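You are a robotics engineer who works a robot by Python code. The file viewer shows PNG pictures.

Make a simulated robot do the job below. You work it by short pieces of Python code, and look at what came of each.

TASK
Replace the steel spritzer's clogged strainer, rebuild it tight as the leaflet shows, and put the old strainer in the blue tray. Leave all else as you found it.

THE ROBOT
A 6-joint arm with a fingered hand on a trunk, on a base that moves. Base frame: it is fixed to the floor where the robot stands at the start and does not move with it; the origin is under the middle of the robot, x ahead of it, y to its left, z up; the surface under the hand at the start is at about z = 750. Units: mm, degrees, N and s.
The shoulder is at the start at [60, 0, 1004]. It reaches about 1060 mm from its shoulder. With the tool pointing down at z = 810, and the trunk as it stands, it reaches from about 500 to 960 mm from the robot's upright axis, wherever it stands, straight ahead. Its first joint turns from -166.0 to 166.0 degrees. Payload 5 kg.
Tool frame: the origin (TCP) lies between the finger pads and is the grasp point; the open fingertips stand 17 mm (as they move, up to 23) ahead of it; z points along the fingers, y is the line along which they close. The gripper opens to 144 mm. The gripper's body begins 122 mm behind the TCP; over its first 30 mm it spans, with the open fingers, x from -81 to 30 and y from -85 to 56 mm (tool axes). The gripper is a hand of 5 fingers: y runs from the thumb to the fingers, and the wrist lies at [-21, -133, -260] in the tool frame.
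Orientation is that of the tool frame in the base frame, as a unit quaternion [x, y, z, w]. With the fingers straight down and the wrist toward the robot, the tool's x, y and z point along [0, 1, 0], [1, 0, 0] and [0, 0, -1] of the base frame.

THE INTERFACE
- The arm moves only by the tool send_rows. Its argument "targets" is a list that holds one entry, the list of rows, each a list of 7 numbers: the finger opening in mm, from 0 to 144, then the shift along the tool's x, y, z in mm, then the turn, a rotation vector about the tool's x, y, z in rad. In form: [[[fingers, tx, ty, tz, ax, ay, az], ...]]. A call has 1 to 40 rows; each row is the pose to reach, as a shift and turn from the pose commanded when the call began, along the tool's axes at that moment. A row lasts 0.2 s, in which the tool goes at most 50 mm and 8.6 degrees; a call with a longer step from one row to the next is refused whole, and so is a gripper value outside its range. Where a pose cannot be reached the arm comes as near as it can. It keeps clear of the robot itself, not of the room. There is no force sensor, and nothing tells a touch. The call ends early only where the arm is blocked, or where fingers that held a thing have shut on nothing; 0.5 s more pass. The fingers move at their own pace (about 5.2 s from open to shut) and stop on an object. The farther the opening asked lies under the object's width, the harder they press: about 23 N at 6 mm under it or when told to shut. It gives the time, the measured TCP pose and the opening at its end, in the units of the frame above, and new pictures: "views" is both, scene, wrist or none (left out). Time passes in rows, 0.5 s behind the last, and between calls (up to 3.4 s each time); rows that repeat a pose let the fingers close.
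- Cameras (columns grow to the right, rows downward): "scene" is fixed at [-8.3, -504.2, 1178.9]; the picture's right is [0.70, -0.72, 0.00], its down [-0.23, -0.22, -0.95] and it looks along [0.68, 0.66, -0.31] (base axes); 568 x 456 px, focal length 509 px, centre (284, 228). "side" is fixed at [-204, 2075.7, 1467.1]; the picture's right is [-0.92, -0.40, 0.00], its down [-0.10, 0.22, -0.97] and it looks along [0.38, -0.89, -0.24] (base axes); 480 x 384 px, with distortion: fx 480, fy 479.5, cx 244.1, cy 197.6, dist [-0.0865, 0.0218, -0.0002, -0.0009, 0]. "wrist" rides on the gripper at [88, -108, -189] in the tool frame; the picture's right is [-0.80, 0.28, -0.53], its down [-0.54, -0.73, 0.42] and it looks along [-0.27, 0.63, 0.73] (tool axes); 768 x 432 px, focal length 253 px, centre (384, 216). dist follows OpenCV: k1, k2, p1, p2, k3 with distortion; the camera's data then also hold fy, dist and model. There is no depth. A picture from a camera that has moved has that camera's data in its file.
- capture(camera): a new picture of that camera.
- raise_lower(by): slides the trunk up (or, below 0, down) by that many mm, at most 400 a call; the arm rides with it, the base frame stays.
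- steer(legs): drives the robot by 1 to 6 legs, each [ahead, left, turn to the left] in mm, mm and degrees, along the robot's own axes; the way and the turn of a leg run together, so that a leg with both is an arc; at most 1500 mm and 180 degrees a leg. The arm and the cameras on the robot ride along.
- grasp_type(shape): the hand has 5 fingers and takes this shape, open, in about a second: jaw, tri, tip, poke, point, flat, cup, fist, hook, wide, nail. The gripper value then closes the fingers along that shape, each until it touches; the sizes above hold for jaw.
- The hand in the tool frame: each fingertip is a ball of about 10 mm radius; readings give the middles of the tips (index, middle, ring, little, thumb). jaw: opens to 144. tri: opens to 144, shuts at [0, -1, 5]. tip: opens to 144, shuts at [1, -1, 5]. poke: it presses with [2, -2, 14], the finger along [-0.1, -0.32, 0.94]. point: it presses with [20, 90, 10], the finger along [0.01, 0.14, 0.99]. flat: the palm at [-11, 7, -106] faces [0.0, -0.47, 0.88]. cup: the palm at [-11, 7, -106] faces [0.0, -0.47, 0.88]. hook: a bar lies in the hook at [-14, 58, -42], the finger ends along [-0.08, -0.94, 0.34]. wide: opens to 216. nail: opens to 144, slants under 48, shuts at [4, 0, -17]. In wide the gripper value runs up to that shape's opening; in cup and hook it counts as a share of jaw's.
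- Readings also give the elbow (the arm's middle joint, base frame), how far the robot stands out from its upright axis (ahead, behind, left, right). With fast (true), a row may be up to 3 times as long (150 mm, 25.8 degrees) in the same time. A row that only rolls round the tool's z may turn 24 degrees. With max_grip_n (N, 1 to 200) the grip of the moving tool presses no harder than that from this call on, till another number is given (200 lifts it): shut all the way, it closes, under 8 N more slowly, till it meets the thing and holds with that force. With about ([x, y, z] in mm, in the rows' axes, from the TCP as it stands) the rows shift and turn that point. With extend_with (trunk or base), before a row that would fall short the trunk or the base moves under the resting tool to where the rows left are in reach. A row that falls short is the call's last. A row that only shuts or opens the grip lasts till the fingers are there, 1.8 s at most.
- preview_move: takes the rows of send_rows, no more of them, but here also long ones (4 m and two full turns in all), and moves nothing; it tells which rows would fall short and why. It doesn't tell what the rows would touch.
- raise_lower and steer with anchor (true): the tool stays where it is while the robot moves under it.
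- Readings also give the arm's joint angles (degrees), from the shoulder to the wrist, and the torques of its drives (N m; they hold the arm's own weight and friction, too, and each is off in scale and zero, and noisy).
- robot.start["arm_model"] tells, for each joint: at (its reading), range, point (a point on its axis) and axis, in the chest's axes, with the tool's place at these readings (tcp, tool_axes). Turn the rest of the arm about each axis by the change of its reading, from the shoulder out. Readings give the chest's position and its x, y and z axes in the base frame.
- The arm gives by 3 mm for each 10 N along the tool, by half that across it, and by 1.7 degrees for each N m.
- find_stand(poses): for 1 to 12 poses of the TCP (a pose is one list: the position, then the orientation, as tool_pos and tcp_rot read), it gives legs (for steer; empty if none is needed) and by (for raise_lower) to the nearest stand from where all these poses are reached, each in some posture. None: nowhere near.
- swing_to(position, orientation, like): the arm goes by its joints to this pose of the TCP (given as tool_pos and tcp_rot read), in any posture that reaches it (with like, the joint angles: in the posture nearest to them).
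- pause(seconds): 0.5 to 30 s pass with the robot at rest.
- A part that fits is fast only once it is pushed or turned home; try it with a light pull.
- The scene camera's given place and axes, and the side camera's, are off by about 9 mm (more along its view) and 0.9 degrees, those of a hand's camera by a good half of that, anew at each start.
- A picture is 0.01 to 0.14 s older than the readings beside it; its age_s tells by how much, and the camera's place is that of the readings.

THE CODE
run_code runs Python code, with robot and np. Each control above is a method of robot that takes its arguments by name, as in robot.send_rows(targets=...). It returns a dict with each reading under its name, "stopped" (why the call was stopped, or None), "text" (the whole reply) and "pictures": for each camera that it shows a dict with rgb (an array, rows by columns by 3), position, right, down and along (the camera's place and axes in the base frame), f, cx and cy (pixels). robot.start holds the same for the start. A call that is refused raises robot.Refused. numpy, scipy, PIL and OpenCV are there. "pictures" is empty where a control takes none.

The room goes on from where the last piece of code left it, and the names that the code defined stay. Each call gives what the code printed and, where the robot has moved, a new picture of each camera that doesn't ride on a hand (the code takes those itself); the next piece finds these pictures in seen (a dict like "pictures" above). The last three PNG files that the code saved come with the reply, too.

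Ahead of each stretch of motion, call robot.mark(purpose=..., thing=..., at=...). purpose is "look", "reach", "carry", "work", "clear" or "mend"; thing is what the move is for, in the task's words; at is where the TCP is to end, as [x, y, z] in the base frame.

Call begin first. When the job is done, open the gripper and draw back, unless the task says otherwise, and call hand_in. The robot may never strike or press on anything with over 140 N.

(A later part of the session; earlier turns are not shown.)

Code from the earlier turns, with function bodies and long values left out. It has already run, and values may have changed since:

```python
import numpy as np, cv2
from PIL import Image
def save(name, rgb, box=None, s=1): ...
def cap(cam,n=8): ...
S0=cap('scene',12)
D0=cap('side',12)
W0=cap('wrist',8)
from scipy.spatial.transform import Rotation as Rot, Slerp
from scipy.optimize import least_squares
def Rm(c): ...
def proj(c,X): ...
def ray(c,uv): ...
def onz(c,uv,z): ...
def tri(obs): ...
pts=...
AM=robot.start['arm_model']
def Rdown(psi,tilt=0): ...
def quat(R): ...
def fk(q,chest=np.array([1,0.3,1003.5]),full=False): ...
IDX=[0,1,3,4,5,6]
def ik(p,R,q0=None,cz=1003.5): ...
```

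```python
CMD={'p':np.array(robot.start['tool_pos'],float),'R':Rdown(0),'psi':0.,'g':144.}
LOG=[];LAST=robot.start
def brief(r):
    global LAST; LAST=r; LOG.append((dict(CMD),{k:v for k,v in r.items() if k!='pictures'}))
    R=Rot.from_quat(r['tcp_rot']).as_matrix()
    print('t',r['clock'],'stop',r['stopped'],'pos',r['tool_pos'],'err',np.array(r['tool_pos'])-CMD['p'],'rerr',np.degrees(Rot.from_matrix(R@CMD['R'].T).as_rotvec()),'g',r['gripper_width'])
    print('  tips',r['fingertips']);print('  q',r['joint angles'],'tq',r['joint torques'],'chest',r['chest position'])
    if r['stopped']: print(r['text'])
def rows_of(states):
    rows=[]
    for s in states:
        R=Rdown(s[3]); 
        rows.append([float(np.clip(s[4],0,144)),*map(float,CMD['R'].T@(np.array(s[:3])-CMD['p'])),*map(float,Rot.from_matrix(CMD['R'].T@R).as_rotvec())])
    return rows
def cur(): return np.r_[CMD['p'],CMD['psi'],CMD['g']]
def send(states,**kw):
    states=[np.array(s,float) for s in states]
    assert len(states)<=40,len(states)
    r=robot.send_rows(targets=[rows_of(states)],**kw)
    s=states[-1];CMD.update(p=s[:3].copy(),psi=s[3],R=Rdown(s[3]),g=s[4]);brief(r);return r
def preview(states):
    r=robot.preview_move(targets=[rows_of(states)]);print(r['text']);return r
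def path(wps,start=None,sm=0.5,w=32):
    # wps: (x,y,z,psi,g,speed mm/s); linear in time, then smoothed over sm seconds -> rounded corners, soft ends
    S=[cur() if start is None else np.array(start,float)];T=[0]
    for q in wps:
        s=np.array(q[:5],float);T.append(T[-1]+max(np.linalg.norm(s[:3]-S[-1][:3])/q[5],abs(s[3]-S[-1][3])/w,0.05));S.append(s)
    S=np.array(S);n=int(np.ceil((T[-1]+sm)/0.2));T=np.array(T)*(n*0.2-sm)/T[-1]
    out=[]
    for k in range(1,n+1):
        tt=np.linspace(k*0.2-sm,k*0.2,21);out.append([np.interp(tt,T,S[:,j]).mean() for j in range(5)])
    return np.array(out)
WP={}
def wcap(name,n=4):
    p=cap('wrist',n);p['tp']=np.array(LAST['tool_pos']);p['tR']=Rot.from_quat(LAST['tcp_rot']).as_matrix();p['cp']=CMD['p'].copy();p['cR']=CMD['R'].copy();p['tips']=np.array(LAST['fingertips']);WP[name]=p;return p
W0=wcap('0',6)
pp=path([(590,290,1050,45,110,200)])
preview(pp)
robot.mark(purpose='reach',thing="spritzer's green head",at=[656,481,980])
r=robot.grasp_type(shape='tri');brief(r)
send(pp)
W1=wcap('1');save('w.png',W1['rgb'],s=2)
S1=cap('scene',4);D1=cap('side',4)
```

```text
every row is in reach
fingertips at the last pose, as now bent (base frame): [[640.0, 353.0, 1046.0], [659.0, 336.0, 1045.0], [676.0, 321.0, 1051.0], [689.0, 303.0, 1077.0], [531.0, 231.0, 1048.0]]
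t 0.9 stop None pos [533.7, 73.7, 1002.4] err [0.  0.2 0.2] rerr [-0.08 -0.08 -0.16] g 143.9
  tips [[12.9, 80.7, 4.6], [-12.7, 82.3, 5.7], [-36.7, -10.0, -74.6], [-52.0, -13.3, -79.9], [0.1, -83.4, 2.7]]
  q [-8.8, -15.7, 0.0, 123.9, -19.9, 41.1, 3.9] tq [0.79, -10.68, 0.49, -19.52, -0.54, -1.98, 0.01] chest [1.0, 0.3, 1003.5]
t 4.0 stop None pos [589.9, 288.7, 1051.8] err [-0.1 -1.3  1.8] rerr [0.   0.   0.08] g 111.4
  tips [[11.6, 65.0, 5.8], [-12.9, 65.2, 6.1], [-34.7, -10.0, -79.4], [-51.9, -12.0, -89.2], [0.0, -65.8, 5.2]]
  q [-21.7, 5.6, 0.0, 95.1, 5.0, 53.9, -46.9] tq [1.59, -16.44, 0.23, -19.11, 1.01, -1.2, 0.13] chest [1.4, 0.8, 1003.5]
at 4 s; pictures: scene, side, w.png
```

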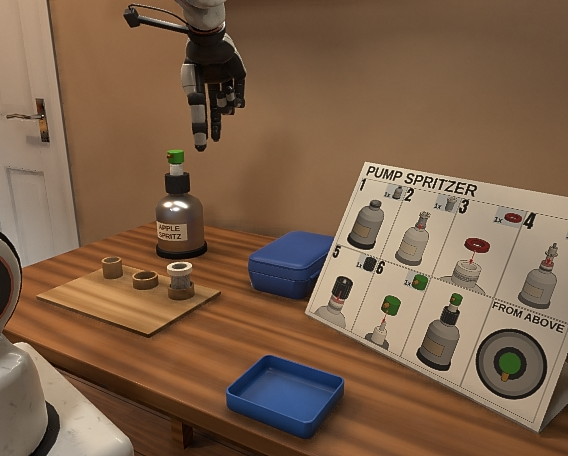

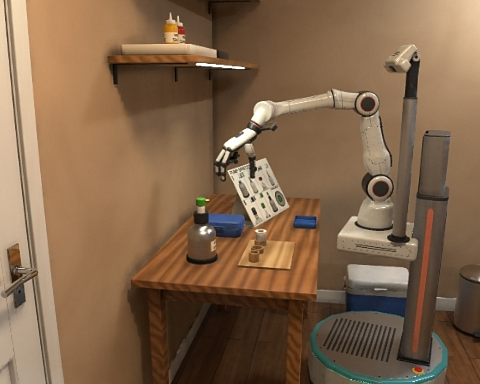

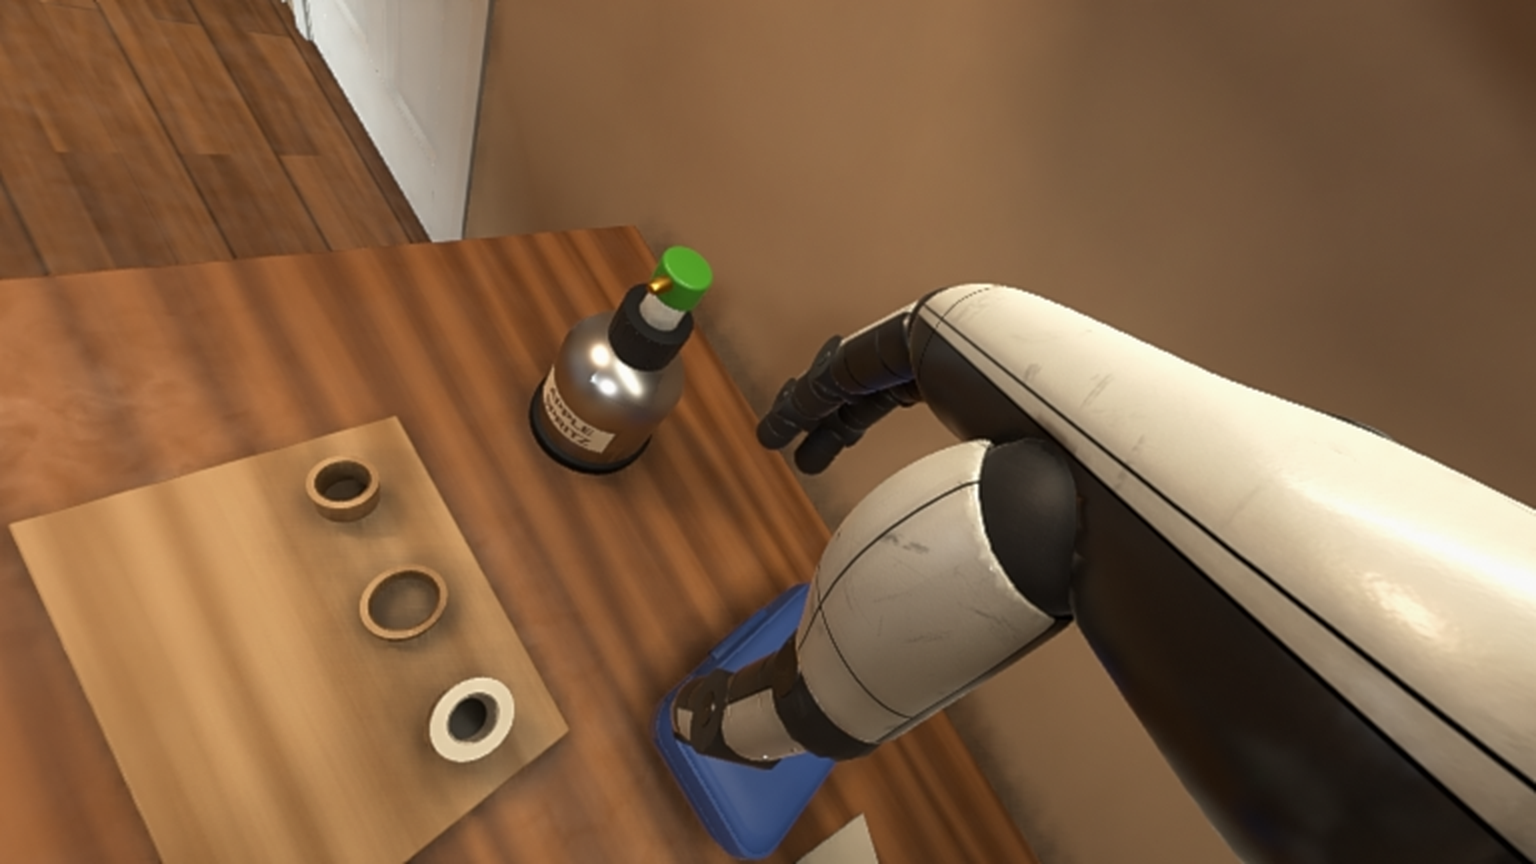

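```python
S0['kind']='S';D0['kind']='D'
def corr(c,cal):
    k=c.get('kind','W');v=cal[k];M=Rm(c);U,_,Vt=np.linalg.svd(M);M=U@Vt
    d=dict(c);d['position']=c['position']+M.T@v[:3];M2=Rot.from_rotvec(np.radians(v[3:6])).as_matrix()@M
    d['right'],d['down'],d['along']=M2;return d
pts={
'bR':[(S0,(221,291.6)),(D0,(250.3,240)),(W0,(219.8,251.6)),(W1,(284,365.3))],
'bF':[(S0,(148.4,334.6)),(D0,(295.3,242.6)),(W0,(139.3,421.2))],
'bL':[(S0,(36.2,296.2)),(D0,(290.2,268.3)),(W1,(5,262.3))],
'bB':[(D0,(237.8,265.1)),(W1,(198,208.3))],
'str':[(S0,(130+347/7,140+884/7)),(D0,(170+635/7,150+567/7)),(W0,(147.2,264.3)),(W1,(236,359))],
'short':[(S0,(30+805/7,245+214/7)),(W0,(44,250.3)),(W1,(201.5,301))],
'tall':[(S0,(30+570/7,245+105/7)),(W1,(171,241.5))],
'head':[(S0,(130+317/7,140+80/7)),(D0,(170+216/7,150+340/7)),(W1,(343.5,134))],
'leafBL':[(S0,(300+20/4,150+652/4)),(D0,(170+587/7,150+540/7)),(W0,(335.5,279))],
'leafBR':[(S0,(300+957/4,150+1125/4)),(D0,(170+836/7,150+399/7)),(W0,(493,385))],
'leafTL':[(S0,(300+260/4,150+46/4)),(D0,(170+401/7,150+146/7)),(W0,(455,149.5))],
}
names=list(pts);X0=np.array([tri(pts[k])[0] for k in names])
def unp(v): return {'S':v[:6],'D':v[6:12],'W':v[12:18]}
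PRI=np.r_[[6,6,9,.6,.6,.6]*2,[3,3,5,.35,.35,.35]]
def f(v):
    cal=unp(v);X=v[18:].reshape(-1,3)
    return np.r_[np.concatenate([(proj(corr(c,cal),X[i])[0]-uv)/0.5 for i,k in enumerate(names) for c,uv in pts[k]]),v[:18]/PRI]
r=least_squares(f,np.r_[np.zeros(18),X0.ravel()]);CAL=unp(r.x);print(CAL,np.sqrt(np.mean(r.fun**2)))
for k,x in zip(names,r.x[18:].reshape(-1,3)):print(k,x)
for W in (W0,W1):
    print(W['tR'].T@(W['position']-W['tp']),(Rm(W)@W['tR']).round(4).tolist())
    print(proj(corr(W,CAL),W['tips']@W['tR'].T+W['tp'])*2)
save('a.png',W1['rgb'],(250,110,430,250),7)
```

```text
{'S': array([ -0.35,  -3.55, -14.92,  -0.62,   0.15,   0.  ]), 'D': array([ 2.63,  6.91,  9.53,  0.25, -0.16,  0.23]), 'W': array([ 2.83,  0.7 ,  2.43,  0.06,  0.01, -0.07])} 0.4996084709787254
bR [555.58 220.79 760.84]
bF [363.49 172.93 761.81]
bL [293.52 462.61 760.71]
bB [485.49 509.75 761.25]
str [489.99 260.7  822.57]
short [467.06 352.05 784.13]
tall [444.72 443.03 798.89]
head [649.49 487.75 998.61]
leafBL [606.41  41.42 759.68]
leafBR [ 569.96 -375.31  761.62]
leafTL [ 752.76   29.16 1019.13]
[  85.75 -107.52 -189.2 ] [[-0.7955, 0.2855, -0.5343], [-0.5435, -0.7261, 0.4211], [-0.2677, 0.6255, 0.7329]]
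[[782.6  404.24]
 [817.99 428.43]
 [854.45 446.56]
 [917.06 452.86]
 [681.32 745.09]]
[  89.38 -107.36 -189.1 ] [[-0.7966, 0.2852, -0.5331], [-0.5422, -0.7269, 0.4215], [-0.2673, 0.6247, 0.7337]]
[[ 776.37  428.28]
 [ 811.83  452.67]
 [ 960.5   554.97]
 [1020.19  577.75]
 [ 706.21  696.53]]
at 4 s; pictures: a.png
```

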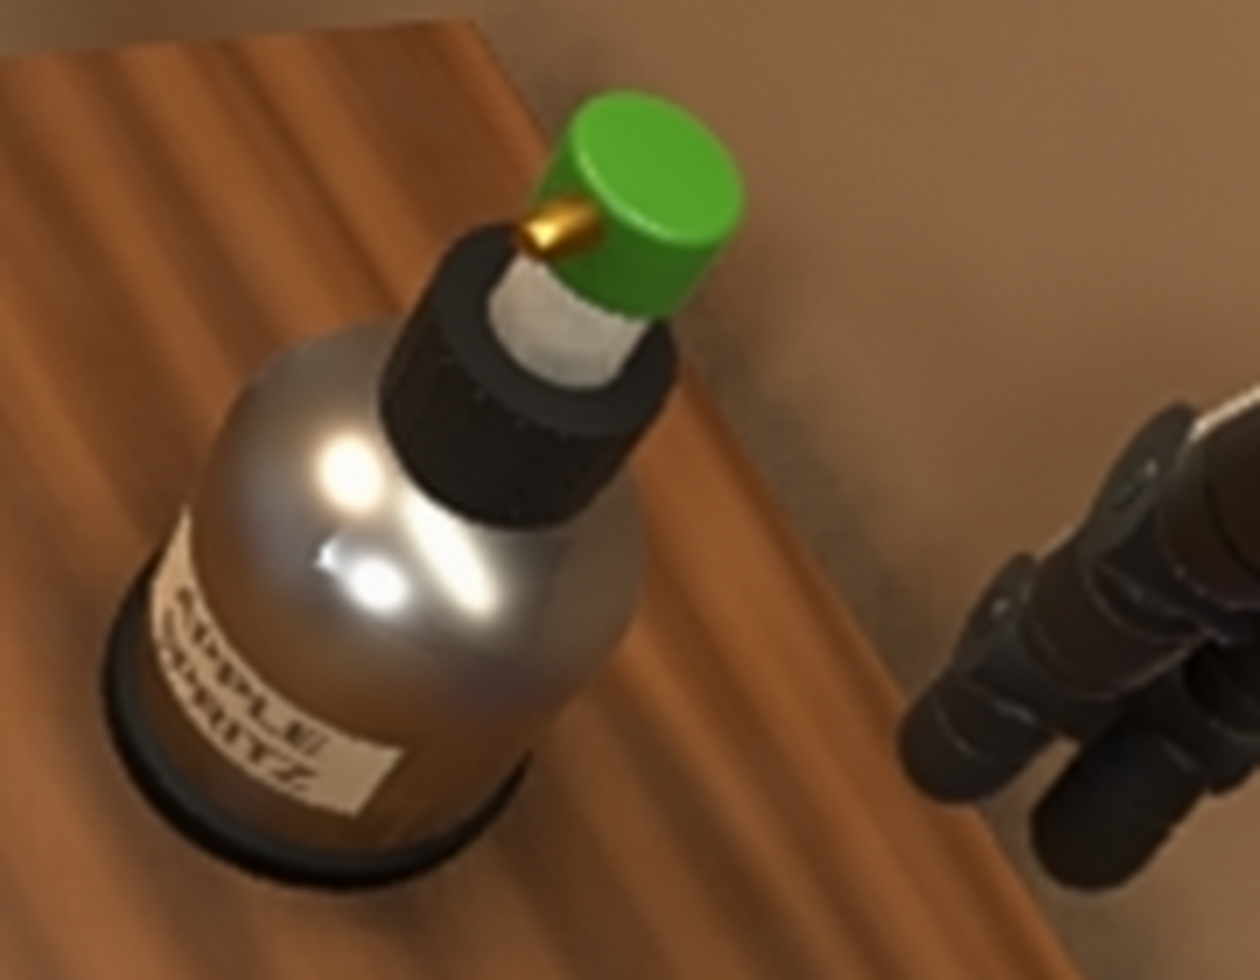

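```python
pp=path([(645,475,1050,80,72,200),(649,488,1035,80,70,100)])
preview(pp)
send(pp)
W2=wcap('2');save('w.png',W2['rgb'],s=2)
S2=cap('scene',4);D2=cap('side',4)
save('a.png',W2['rgb'],(250,200,430,350),7)
save('b.png',S2['rgb'],(130,80,230,210),8)
```

```text
every row is in reach
fingertips at the last pose, as now bent (base frame): [[648.0, 554.0, 1030.0], [673.0, 549.0, 1030.0], [681.0, 472.0, 1115.0], [698.0, 467.0, 1124.0], [637.0, 423.0, 1031.0]]
t 6.3 stop None pos [648.3, 487.3, 1037.6] err [-0.7 -0.7  2.6] rerr [-0.44  0.27  0.02] g 65.4
  tips [[11.9, 43.4, 5.2], [-13.4, 41.8, 4.5], [-34.9, -9.7, -79.8], [-51.8, -12.0, -89.0], [-0.1, -40.8, 2.7]]
  q [-30.9, 44.8, 0.0, 40.6, 4.4, 84.3, -77.3] tq [1.77, -27.33, 0.27, -18.18, 2.29, -0.35, 0.11] chest [0.9, 1.0, 1003.9]
at 6 s; pictures: scene, side, w.png, a.png, b.png
```

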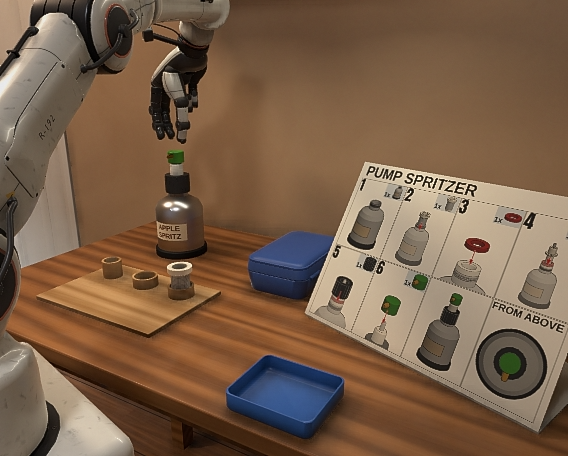

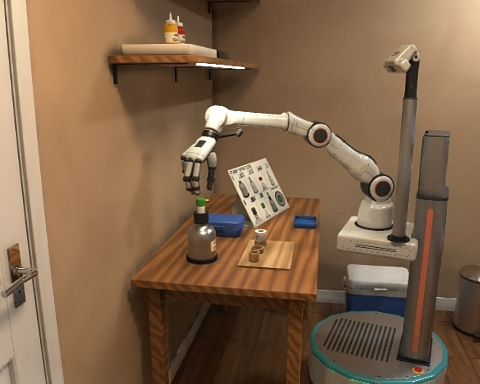

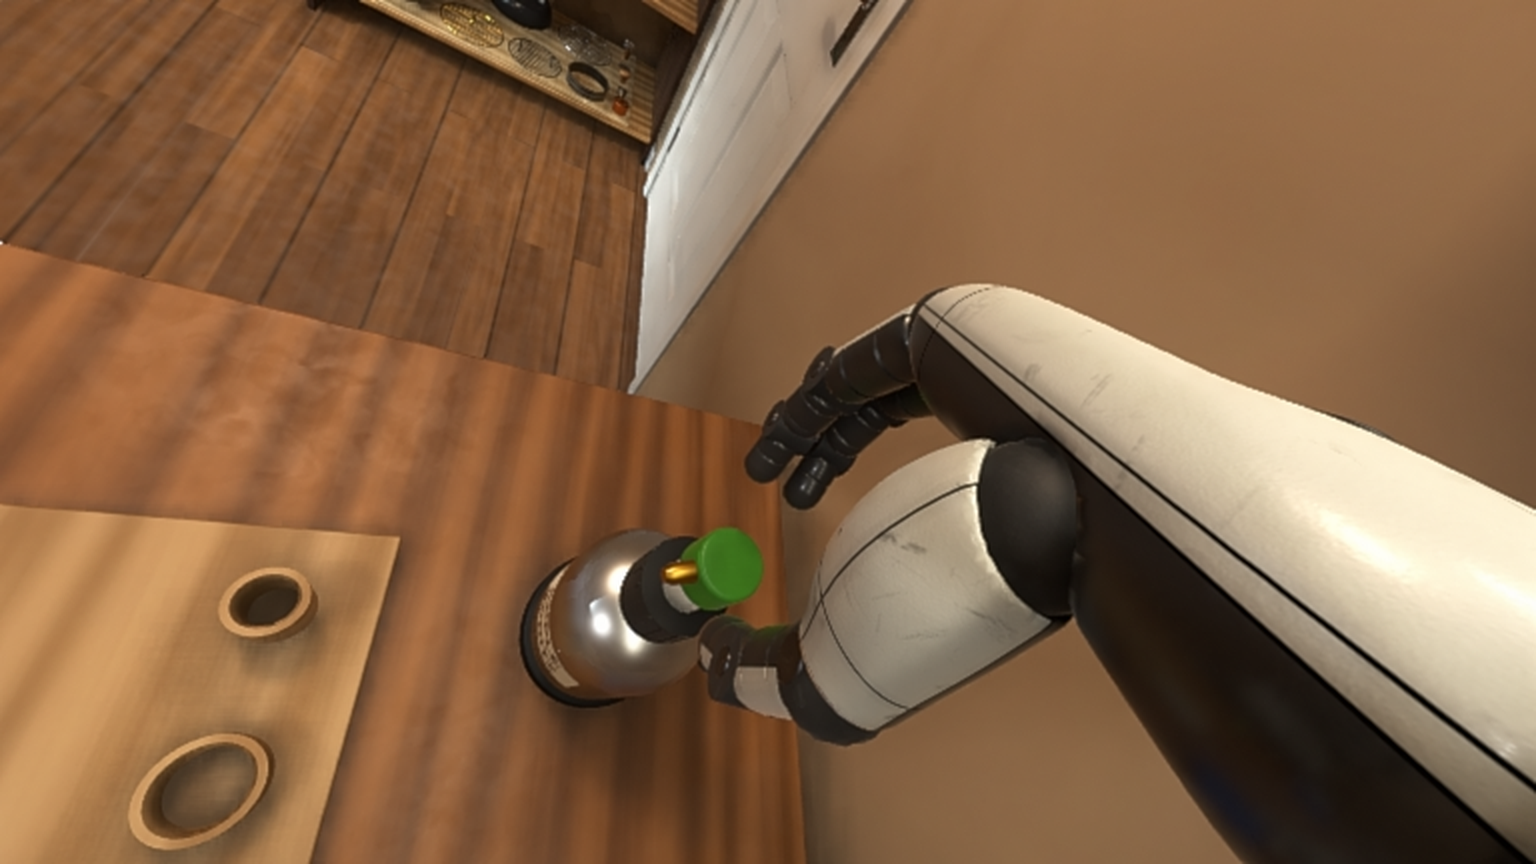

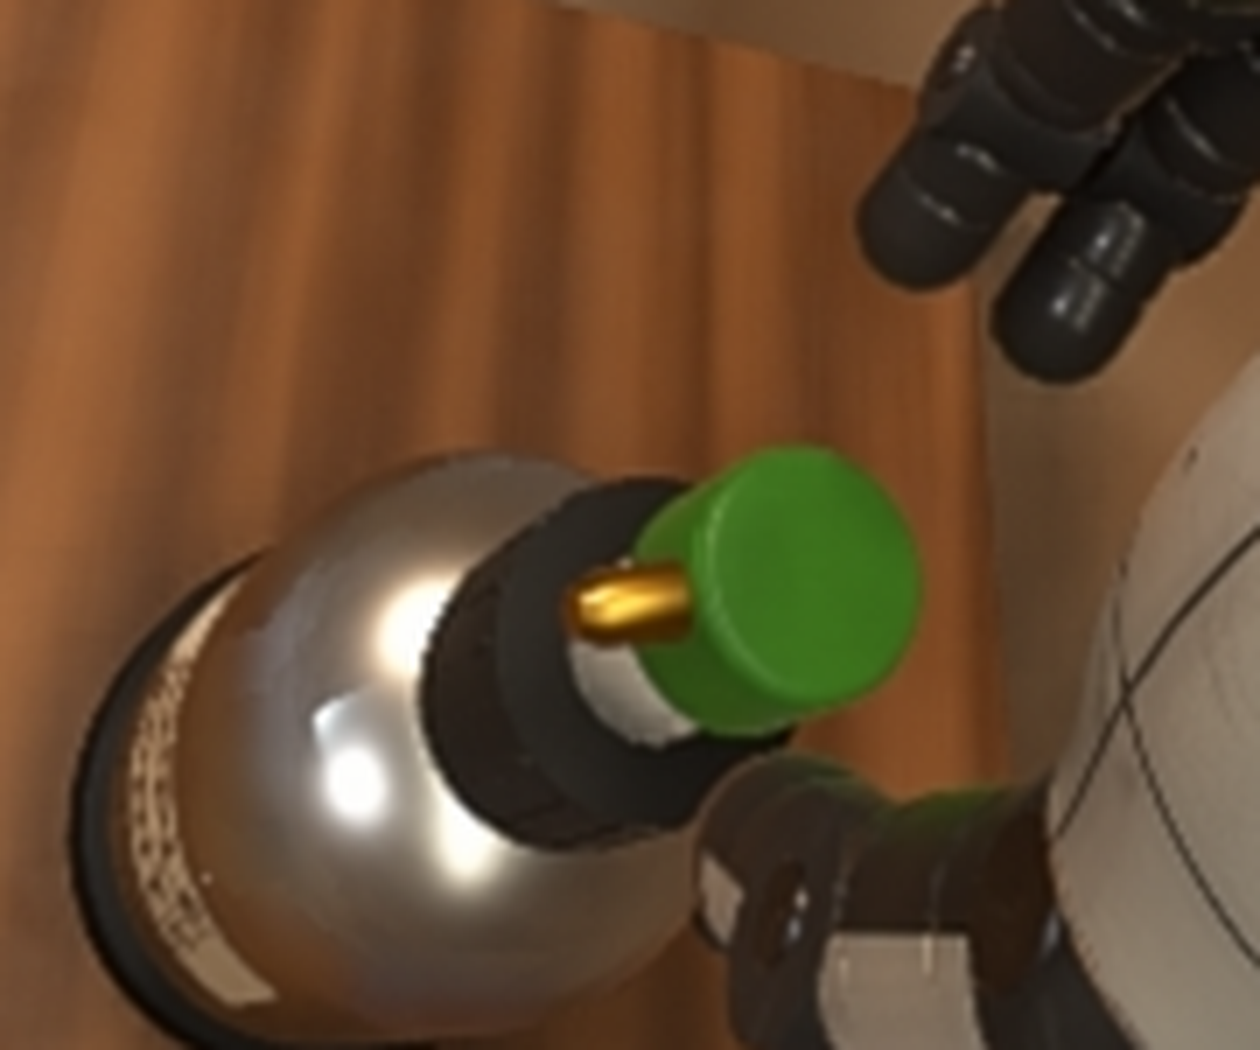

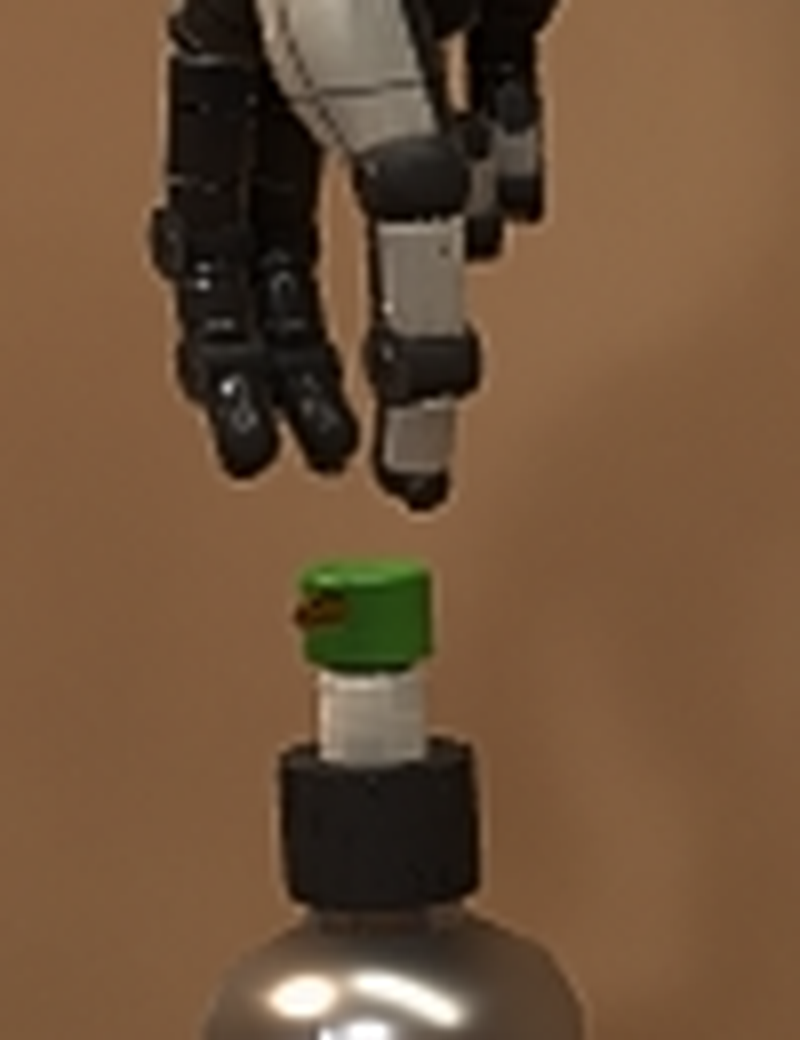

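```python
from scipy.ndimage import map_coordinates, gaussian_filter
PAR=dict(bx=649.5,by=487.7,hr=19,hz1=997,hz0=971,cr=28,cz1=942,cz0=901,pr=15,fr=60,fz0=756,fz1=770,
 tx=444.7,ty=443,tz=798.9,tro=21,tri=16,sx=467,sy=352,sz=784,sro=26,sri=21,nx=490,ny=260.7,nz=822.5,nro=23,nri=13.5,
 Bx=424.5,By=341.6,Bz=761,Ba=13.7,Bw=99,Bl=149,tipr=9.5,ox=0,oy=-.5,oz=1.3)
PRIOR={k:(v,30) for k,v in PAR.items()}
for k,s in zip('SDW',([6,6,10,.6,.6,.6],[6,6,10,.6,.6,.6],[3,3,5,.35,.35,.35])):
    for i in range(6): PAR[f'{k}c{i}']=CAL[k][i];PRIOR[f'{k}c{i}']=(0,s[i])
CP=np.array([87.8,-107.8,-189.1]);
CM=np.mean([Rm(W)@W['tR'] for W in (W0,W1,W2)],0);U,_,Vt=np.linalg.svd(CM);CM=U@Vt
VIEW={'S':S0,'D':D0}
def addview(n):
    VIEW[n]=WP[n]
    for i in range(6): PAR[f'v{n}_{i}']=0;PRIOR[f'v{n}_{i}']=(0,.5 if i<3 else .1)
for n in '012': addview(n)
def tool(W,P,n=None):
    v=np.array([P.get(f'v{n}_{i}',0) for i in range(6)])
    return W['cp']+np.array([P['ox'],P['oy'],P['oz']])+v[:3],Rot.from_rotvec(np.radians(v[3:])).as_matrix()@W['cR']
def camof(n,P=None):
    P=P or PAR;cal={k:np.array([P[f'{k}c{i}'] for i in range(6)]) for k in 'SDW'}
    c=VIEW[n] if n in VIEW else WP[n]
    if 'cp' in c:
        p,R=tool(c,P,n);c=dict(c);c['position']=p+R@CP;c['right'],c['down'],c['along']=CM@R.T
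    return corr(c,cal)
def circ(x,y,z,r,a): return np.c_[x+r*np.cos(a),y+r*np.sin(a),np.full(len(a),z)]
def C(n,x,y,z,r,a0=-180,a1=180,N=None):
    c=camof(n);az=np.arctan2(c['position'][1]-PAR[y],c['position'][0]-PAR[x])
    rp=PAR[r]*c['f']/np.linalg.norm(c['position']-[PAR[x],PAR[y],PAR[z]])
    N=N or int(max(5,min(40,np.radians(a1-a0)*rp/2.5)));a=az+np.radians(np.linspace(a0,a1,N))
    return (n,lambda P,c:circ(P[x],P[y],P[z],P[r],a))
def SIL(n,x,y,r,z0,z1,side,N=5):
    def g(P,c):
        d=c['position'][:2]-[P[x],P[y]];a=np.arctan2(d[1],d[0])+side*np.arccos(P[r]/np.linalg.norm(d))
        return np.c_[np.full(N,P[x]+P[r]*np.cos(a)),np.full(N,P[y]+P[r]*np.sin(a)),np.linspace(z0,z1,N)]
    return (n,g)
def BE(n,u0,v0,u1,v1,N=14):
    def g(P,c):
        a=np.radians(P['Ba']);u=np.linspace(u0,u1,N)*P['Bw'];v=np.linspace(v0,v1,N)*P['Bl']
        return np.c_[P['Bx']+u*np.cos(a)-v*np.sin(a),P['By']+u*np.sin(a)+v*np.cos(a),np.full(N,P['Bz'])]
    return (n,g)
def TIP(n,i,a0=10,a1=190,N=8):
    def g(P,c):
        p,R=tool(WP[n],P,n);X=p+R@WP[n]['tips'][i];d=X-c['position'];d/=np.linalg.norm(d)
        e1=c['right']-d*(d@c['right']);e1/=np.linalg.norm(e1);e2=np.cross(d,e1);a=np.radians(np.linspace(a0,a1,N))
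        return X+P['tipr']*(np.outer(np.cos(a),e1)+np.outer(np.sin(a),e2))
    return (n,g)
def find_edges(img,uv,rng):
    t=np.gradient(uv,axis=0);t/=np.linalg.norm(t,axis=1)[:,None]+1e-9;nn=np.c_[t[:,1],-t[:,0]]
    s=np.arange(-rng-.75,rng+.76,.25);Q=uv[:,None,:]+s[None,:,None]*nn[:,None,:]
    I=np.stack([map_coordinates(img[...,k],[Q[...,1]-.5,Q[...,0]-.5],order=1,mode='nearest') for k in range(3)],-1)
    G=np.linalg.norm(I[:,4:]-I[:,:-4],axis=2);ss=s[2:-2];j=G.argmax(1);ok=(j>0)&(j<len(ss)-1)&(G.max(1)>5)
    off=np.zeros(len(uv))
    for i in range(len(uv)):
        w=np.clip(G[i]-.6*G[i].max(),0,None)*(abs(ss-ss[j[i]])<1.1);off[i]=(w*ss).sum()/(w.sum()+1e-9)
    ok&=(uv[:,0]>3)&(uv[:,0]<img.shape[1]-3)&(uv[:,1]>3)&(uv[:,1]<img.shape[0]-3)
    return uv+off[:,None]*nn,nn,ok
_IM={}
def imof(n):
    c=VIEW[n] if n in VIEW else WP[n]
    k=(n,id(c['rgb']))
    if k not in _IM:_IM[k]=gaussian_filter(c['rgb'].astype(float),(.6,.6,0))
    return _IM[k]
def fit(feats,free=None,rngs=(3,2,1.5),extra=None,P0=None,quiet=False):
    P=dict(P0 or PAR);free=list(free or P)
    for rng in rngs:
        cams={n:camof(n,P) for n in set(f[0] for f in feats)}
        E=[find_edges(imof(n),proj(cams[n],g(P,cams[n])),rng) for n,g in feats]
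        def f(v):
            Q=dict(P);Q.update(zip(free,v));cs={n:camof(n,Q) for n in cams}
            e=np.concatenate([(((proj(cs[n],g(Q,cs[n]))-e)*nn).sum(1))[ok] for (n,g),(e,nn,ok) in zip(feats,E)])/.35
            f.e=e*.35;e=np.sign(e)*np.sqrt(np.log1p(e*e))
            return np.r_[e,[(Q[k]-PRIOR[k][0])/PRIOR[k][1] for k in free if k in PRIOR],extra(Q) if extra else []]
        r=least_squares(f,[P[k] for k in free],max_nfev=12);P.update(zip(free,r.x))
    f(r.x);sd=np.sqrt(np.diag(np.linalg.pinv(r.jac.T@r.jac)))
    if not quiet: print('n',len(f.e),'med',np.median(abs(f.e)).round(2),', '.join(f'{k}={P[k]:.2f}({s:.2f})' for k,s in zip(free,sd) if k[0]!='v'))
    return P
def overlay(name,n,feats,box,s,P=None,rgb=None):
    P=P or PAR;c=camof(n,P);im=Image.fromarray(c['rgb'] if rgb is None else rgb).crop(box);im=np.array(im.resize((im.width*s,im.height*s),Image.BICUBIC))
    for m,g in feats:
        if m==n:
            for u in proj(c,g(P,c)): cv2.circle(im,(int((u[0]-box[0])*s),int((u[1]-box[1])*s)),2,(0,255,255),-1)
    Image.fromarray(im).save(name)
LP={'leafBL':(606.4,41.4,759.7),'leafBR':(570,-375.3,761.6),'leafTL':(752.8,29.2,1019.1)}
for k,x in LP.items():
    for i in range(3):PAR[f'v{k}{i}']=x[i]
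def extra(Q):
    cs=[camof(n,Q) for n in ('S','D','0')]
    e=[(proj(c,[Q[f'v{k}{i}'] for i in range(3)])[0]-o[1])/.6 for k in LP for c,o in zip(cs,pts[k])]
    for n,W in VIEW.items():
        if 'cp' in W:
            p,R=tool(W,Q,n);e+=[(p-W['tp'])/1.0,(p-(W['position']-W['tR']@CP))/1.0,np.degrees(Rot.from_matrix(R@W['tR'].T).as_rotvec())/.2]
    return np.concatenate(e)
FB=[]
for n in '012':
    FB+=[BE(n,1,-.95,1,.95),BE(n,-.95,1,.95,1),BE(n,-1,-.95,-1,.95),BE(n,-.95,-1,.95,-1),C(n,'sx','sy','sz','sri'),C(n,'sx','sy','sz','sro',90,270)]
for n in '12':FB+=[C(n,'tx','ty','tz','tri'),C(n,'tx','ty','tz','tro',90,270),TIP(n,0),TIP(n,1)]
for n in '01S':FB+=[C(n,'nx','ny','nz','nri'),C(n,'nx','ny','nz','nro')]
FB+=[BE('S',1,-.95,1,-.6,5),BE('S',-.95,1,.5,1),BE('S',-1,-.95,-1,.95),BE('S',-.95,-1,.95,-1),BE('D',1,-.9,1,.9),BE('D',-1,-.9,-1,.9),BE('D',-.9,1,.9,1),BE('D',-.9,-1,0.1,-1,6)]
for sd in(1,-1):FB+=[SIL('S','tx','ty','tro',768,792,sd),SIL('S','sx','sy','sro',766,780,sd,4)]
FS=[]
for n in '12SD':
    FS+=[C(n,'bx','by','hz1','hr',110,250),C(n,'bx','by','cz0','cr',-65,65),C(n,'bx','by','fz0','fr',-65,65)]
    for sd in(1,-1):
        if n in'SD':FS+=[SIL(n,'bx','by','cr',906,936,sd)]
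        if n=='1':FS+=[SIL(n,'bx','by','cr',906,936,sd),SIL(n,'bx','by','pr',945,958,sd,3)]
        if n in'12':FS+=[SIL(n,'bx','by','hr',975,992,sd)]
FS+=[SIL('S','bx','by','hr',975,992,1),SIL('S','bx','by','pr',948,965,1),SIL('S','bx','by','pr',948,965,-1),C('1','bx','by','hz0','hr',-20,70),C('2','bx','by','hz0','hr',0,70),C('S','bx','by','hz0','hr',-50,50),C('1','bx','by','cz1','pr',-70,70),C('S','bx','by','cz1','pr',-70,70),C('2','bx','by','cz1','cr',-130,-85)]
PAR=fit(FB+FS,extra=extra,rngs=(4,3,2,1.5))
print({k:round(v,2) for k,v in PAR.items() if k[0]=='v'})
overlay('a.png','2',FB+FS,(40,200,430,432),4);overlay('b.png','1',FB+FS,(130,110,430,400),4);overlay('c.png','S',FB+FS,(30,140,230,345),6)
```

```text
n 856 med 0.11 bx=654.52(1.05), by=491.20(0.94), hr=18.78(0.14), hz1=994.12(1.56), hz0=969.93(1.64), cr=28.57(0.15), cz1=940.33(1.72), cz0=900.47(1.83), pr=15.38(0.20), fr=61.99(0.31), fz0=749.50(2.29), fz1=770.00(30.00), tx=446.33(0.64), ty=445.88(0.72), tz=793.80(2.17), tro=18.01(0.15), tri=17.88(0.12), sx=470.53(0.71), sy=355.31(0.56), sz=779.86(2.13), sro=25.54(0.10), sri=21.26(0.08), nx=493.12(0.80), ny=262.98(0.50), nz=818.51(2.03), nro=23.77(0.09), nri=14.38(0.09), Bx=426.63(0.66), By=344.61(0.55), Bz=757.44(2.21), Ba=13.69(0.10), Bw=99.55(0.34), Bl=149.57(0.50), tipr=10.01(0.24), ox=-0.37(0.50), oy=-1.04(0.50), oz=1.02(0.50), Sc0=-2.86(2.62), Sc1=-1.28(2.16), Sc2=-16.62(2.81), Sc3=-0.59(0.09), Sc4=-0.08(0.11), Sc5=-0.05(0.06), Dc0=0.92(4.25), Dc1=1.58(3.76), Dc2=3.69(6.30), Dc3=0.50(0.11), Dc4=-0.09(0.13), Dc5=0.32(0.14), Wc0=2.80(0.42), Wc1=-3.13(0.52), Wc2=6.45(1.08), Wc3=0.39(0.09), Wc4=0.28(0.08), Wc5=-0.05(0.08)
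{'v0_0': np.float64(0.09), 'v0_1': np.float64(-0.05), 'v0_2': np.float64(-0.78), 'v0_3': np.float64(-0.06), 'v0_4': np.float64(-0.02), 'v0_5': np.float64(-0.05), 'v1_0': np.float64(0.28), 'v1_1': np.float64(0.39), 'v1_2': np.float64(0.61), 'v1_3': np.float64(0.01), 'v1_4': np.float64(0.01), 'v1_5': np.float64(-0.01), 'v2_0': np.float64(-0.38), 'v2_1': np.float64(-0.34), 'v2_2': np.float64(0.17), 'v2_3': np.float64(-0.14), 'v2_4': np.float64(0.12), 'v2_5': np.float64(0.06), 'vleafBL0': np.float64(609.99), 'vleafBL1': np.float64(43.1), 'vleafBL2': np.float64(754.32), 'vleafBR0': np.float64(572.99), 'vleafBR1': np.float64(-376.46), 'vleafBR2': np.float64(755.64), 'vleafTL0': np.float64(757.79), 'vleafTL1': np.float64(30.65), 'vleafTL2': np.float64(1015.34)}
at 6 s; pictures: a.png, b.png, c.png
```

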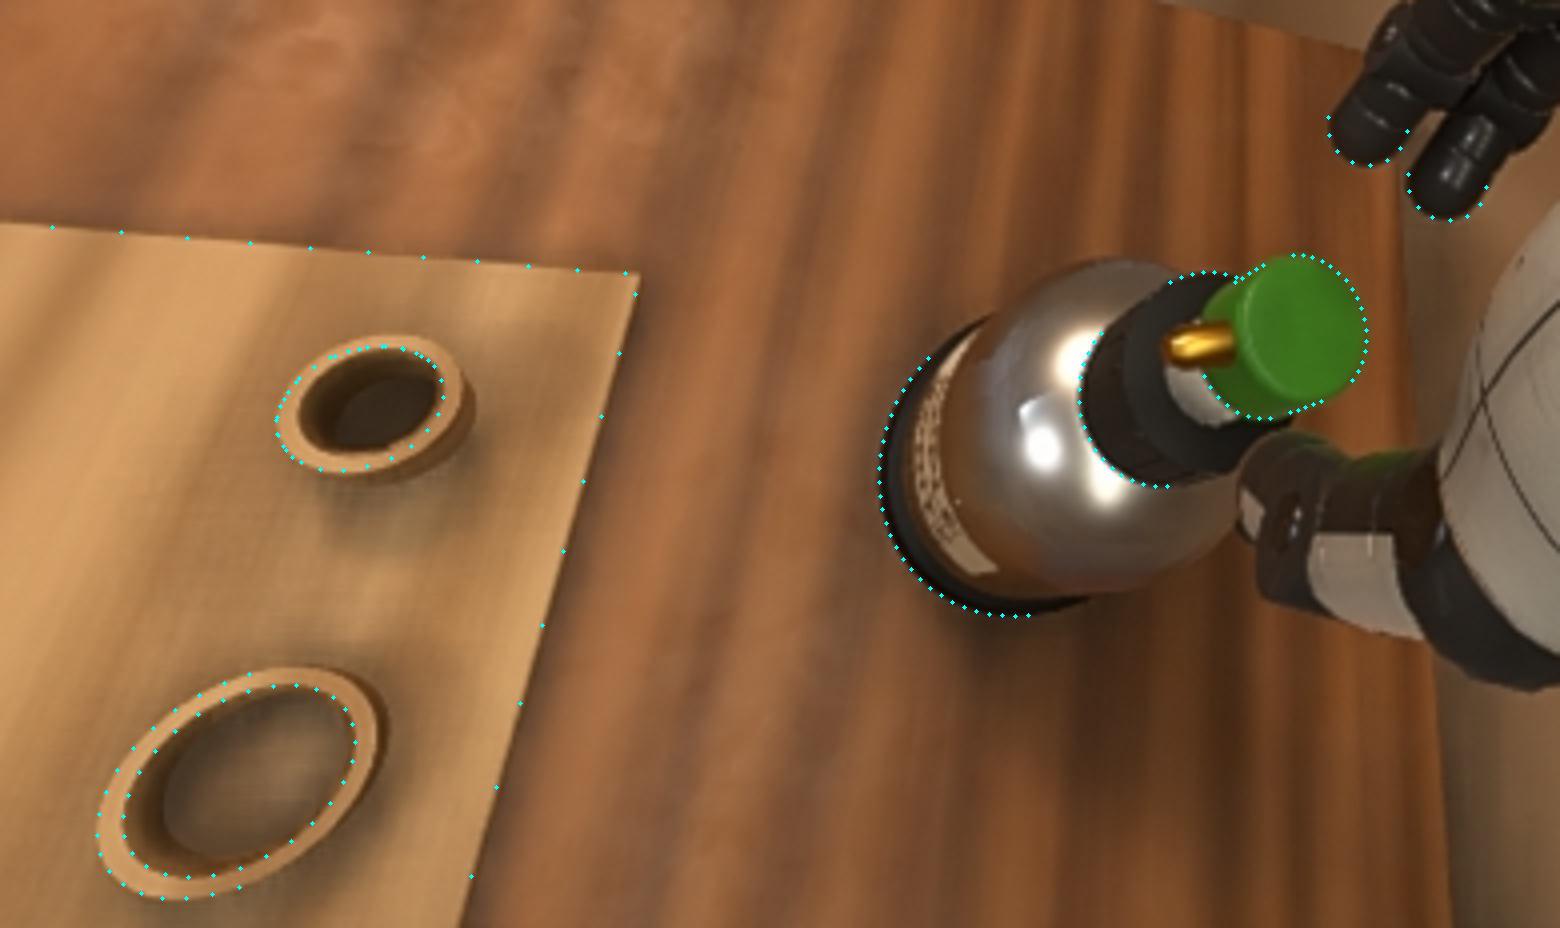

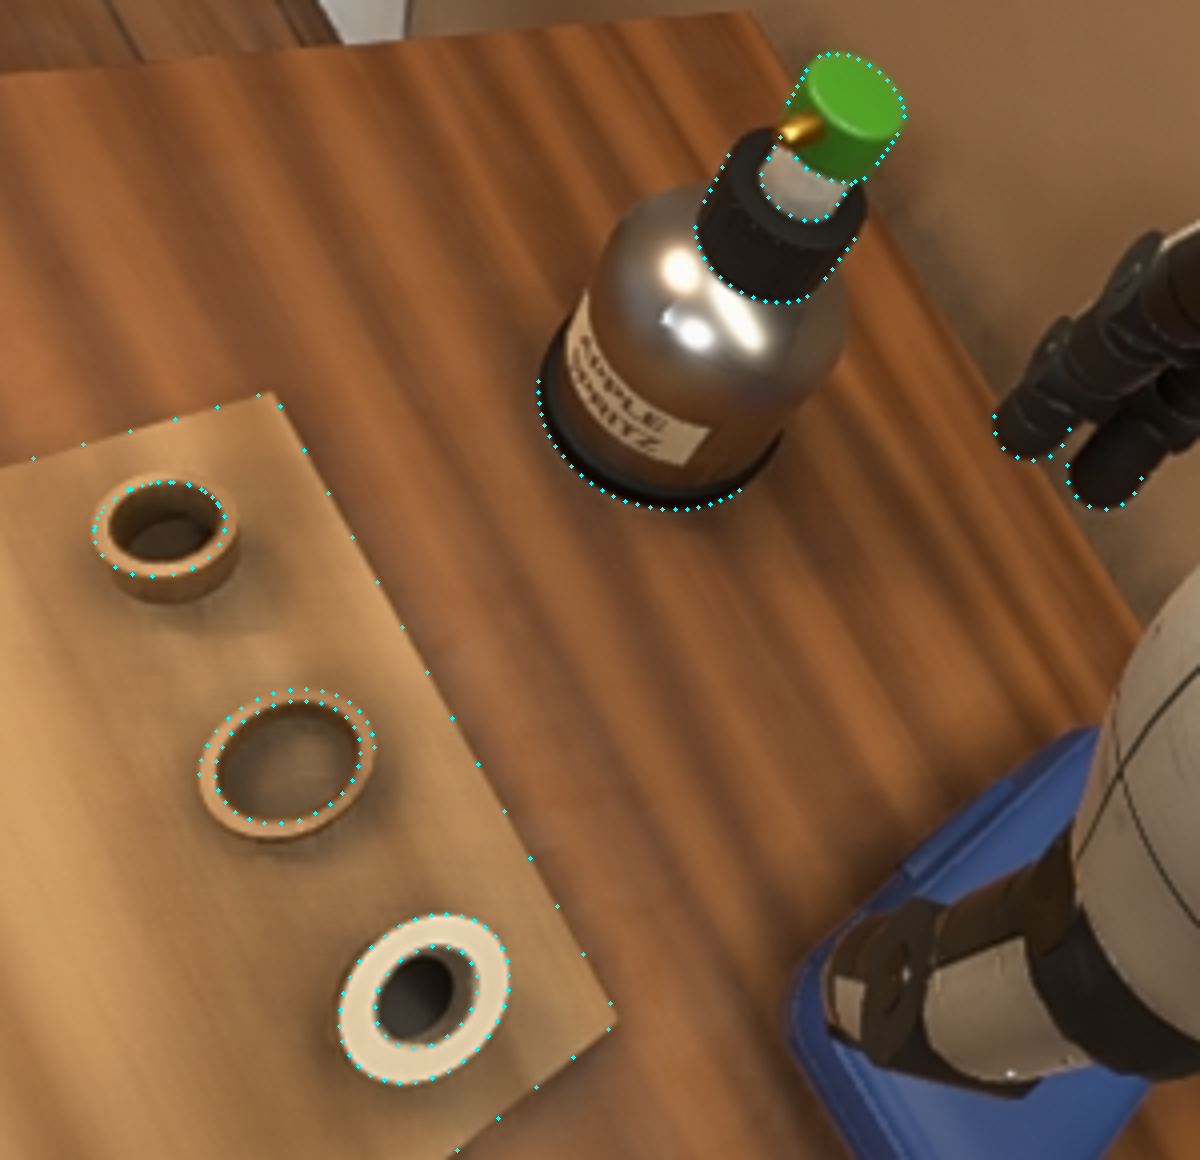

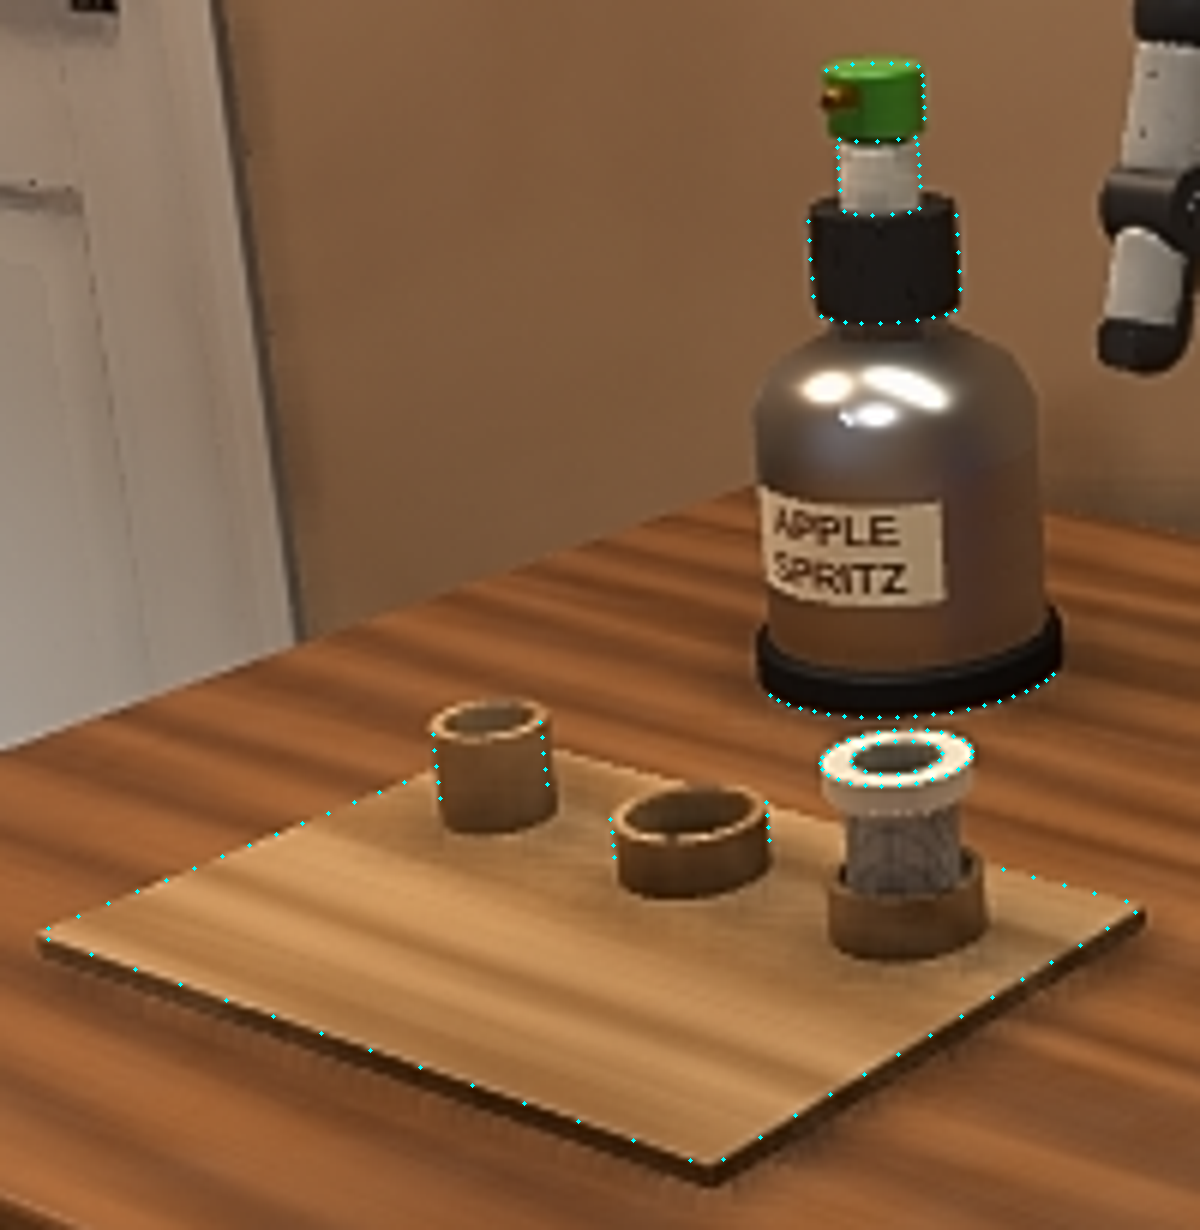

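```python
PAR.update(tx=448.2,ty=446.8,tz=794,tro=19.8,tri=15.5)
def TIPX(vn,n,i,a0=10,a1=170,N=7):
    return (vn,TIP(n,i,a0,a1,N)[1])
for nm,c in (('S1',S1),('S2',S2)): c['kind']='S';VIEW[nm]=c
FT=[TIPX('S2','2',0),TIPX('S2','2',1),TIPX('S1','1',1)]
FS=[f for f in FS]
PAR['hz2']=996;PRIOR['hz2']=(996,30)
FS2=[]
for n in '12SD':
    FS2+=[C(n,'bx','by','hz1' if n in '12' else 'hz2','hr',120,240),C(n,'bx','by','cz0','cr',-65,65),C(n,'bx','by','fz0','fr',-65,65)]
    for sd in(1,-1):
        if n in'SD1':FS2+=[SIL(n,'bx','by','cr',906,936,sd)]
        if n=='1':FS2+=[SIL(n,'bx','by','pr',945,958,sd,3)]
        if n in'12':FS2+=[SIL(n,'bx','by','hr',975,992,sd)]
FS=FS2+FS[-9:]
PRIOR['Bw']=(100,.3);PRIOR['Bl']=(150,.3);PRIOR['tipr']=(10,.3)
PAR=fit(FB+FS+FT,extra=extra,rngs=(1.5,1.5,1.25))
overlay('a.png','2',FB+FS,(40,200,430,432),3);overlay('c.png','S2',FT+[('S2',g) for n,g in FS if n=='S']+[TIPX('S2','2',2)],(130,80,230,210),8)
print(tri([(camof('1'),(250+540/7,110+238/7)),(camof('2'),(250+590/7,200+608/7)),(camof('S'),(130+268/7,140+118/7))]))
```

```text
n 893 med 0.1 bx=654.73(0.55), by=491.46(0.53), hr=18.78(0.12), hz1=994.03(0.69), hz0=969.71(0.71), cr=28.59(0.11), cz1=940.06(0.71), cz0=900.09(0.70), pr=15.38(0.20), fr=61.94(0.23), fz0=748.43(0.82), fz1=770.00(30.00), tx=447.98(0.55), ty=447.93(0.55), tz=794.66(0.98), tro=19.91(0.10), tri=15.53(0.08), sx=470.58(0.55), sy=355.41(0.51), sz=778.95(0.86), sro=25.59(0.07), sri=21.31(0.05), nx=493.25(0.55), ny=262.91(0.48), nz=817.68(0.75), nro=23.83(0.06), nri=14.41(0.08), Bx=426.55(0.57), By=344.65(0.53), Bz=756.46(0.83), Ba=13.70(0.09), Bw=99.81(0.14), Bl=149.91(0.19), tipr=9.89(0.17), ox=-0.37(0.50), oy=-1.04(0.50), oz=1.02(0.50), Sc0=-1.25(1.93), Sc1=-1.46(1.64), Sc2=-19.75(1.76), Sc3=-0.55(0.08), Sc4=-0.03(0.10), Sc5=-0.05(0.06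), Dc0=1.27(4.20), Dc1=2.76(3.58), Dc2=1.22(3.61), Dc3=0.49(0.11), Dc4=-0.08(0.12), Dc5=0.33(0.12), Wc0=2.91(0.39), Wc1=-3.35(0.47), Wc2=6.49(0.56), Wc3=0.41(0.09), Wc4=0.28(0.08), Wc5=-0.03(0.07), hz2=995.80(0.72)
(array([625.64, 478.18, 987.75]), array([-0.47,  0.01,  0.26,  0.17,  0.03, -0.15]))
at 6 s; pictures: a.png, c.png
```

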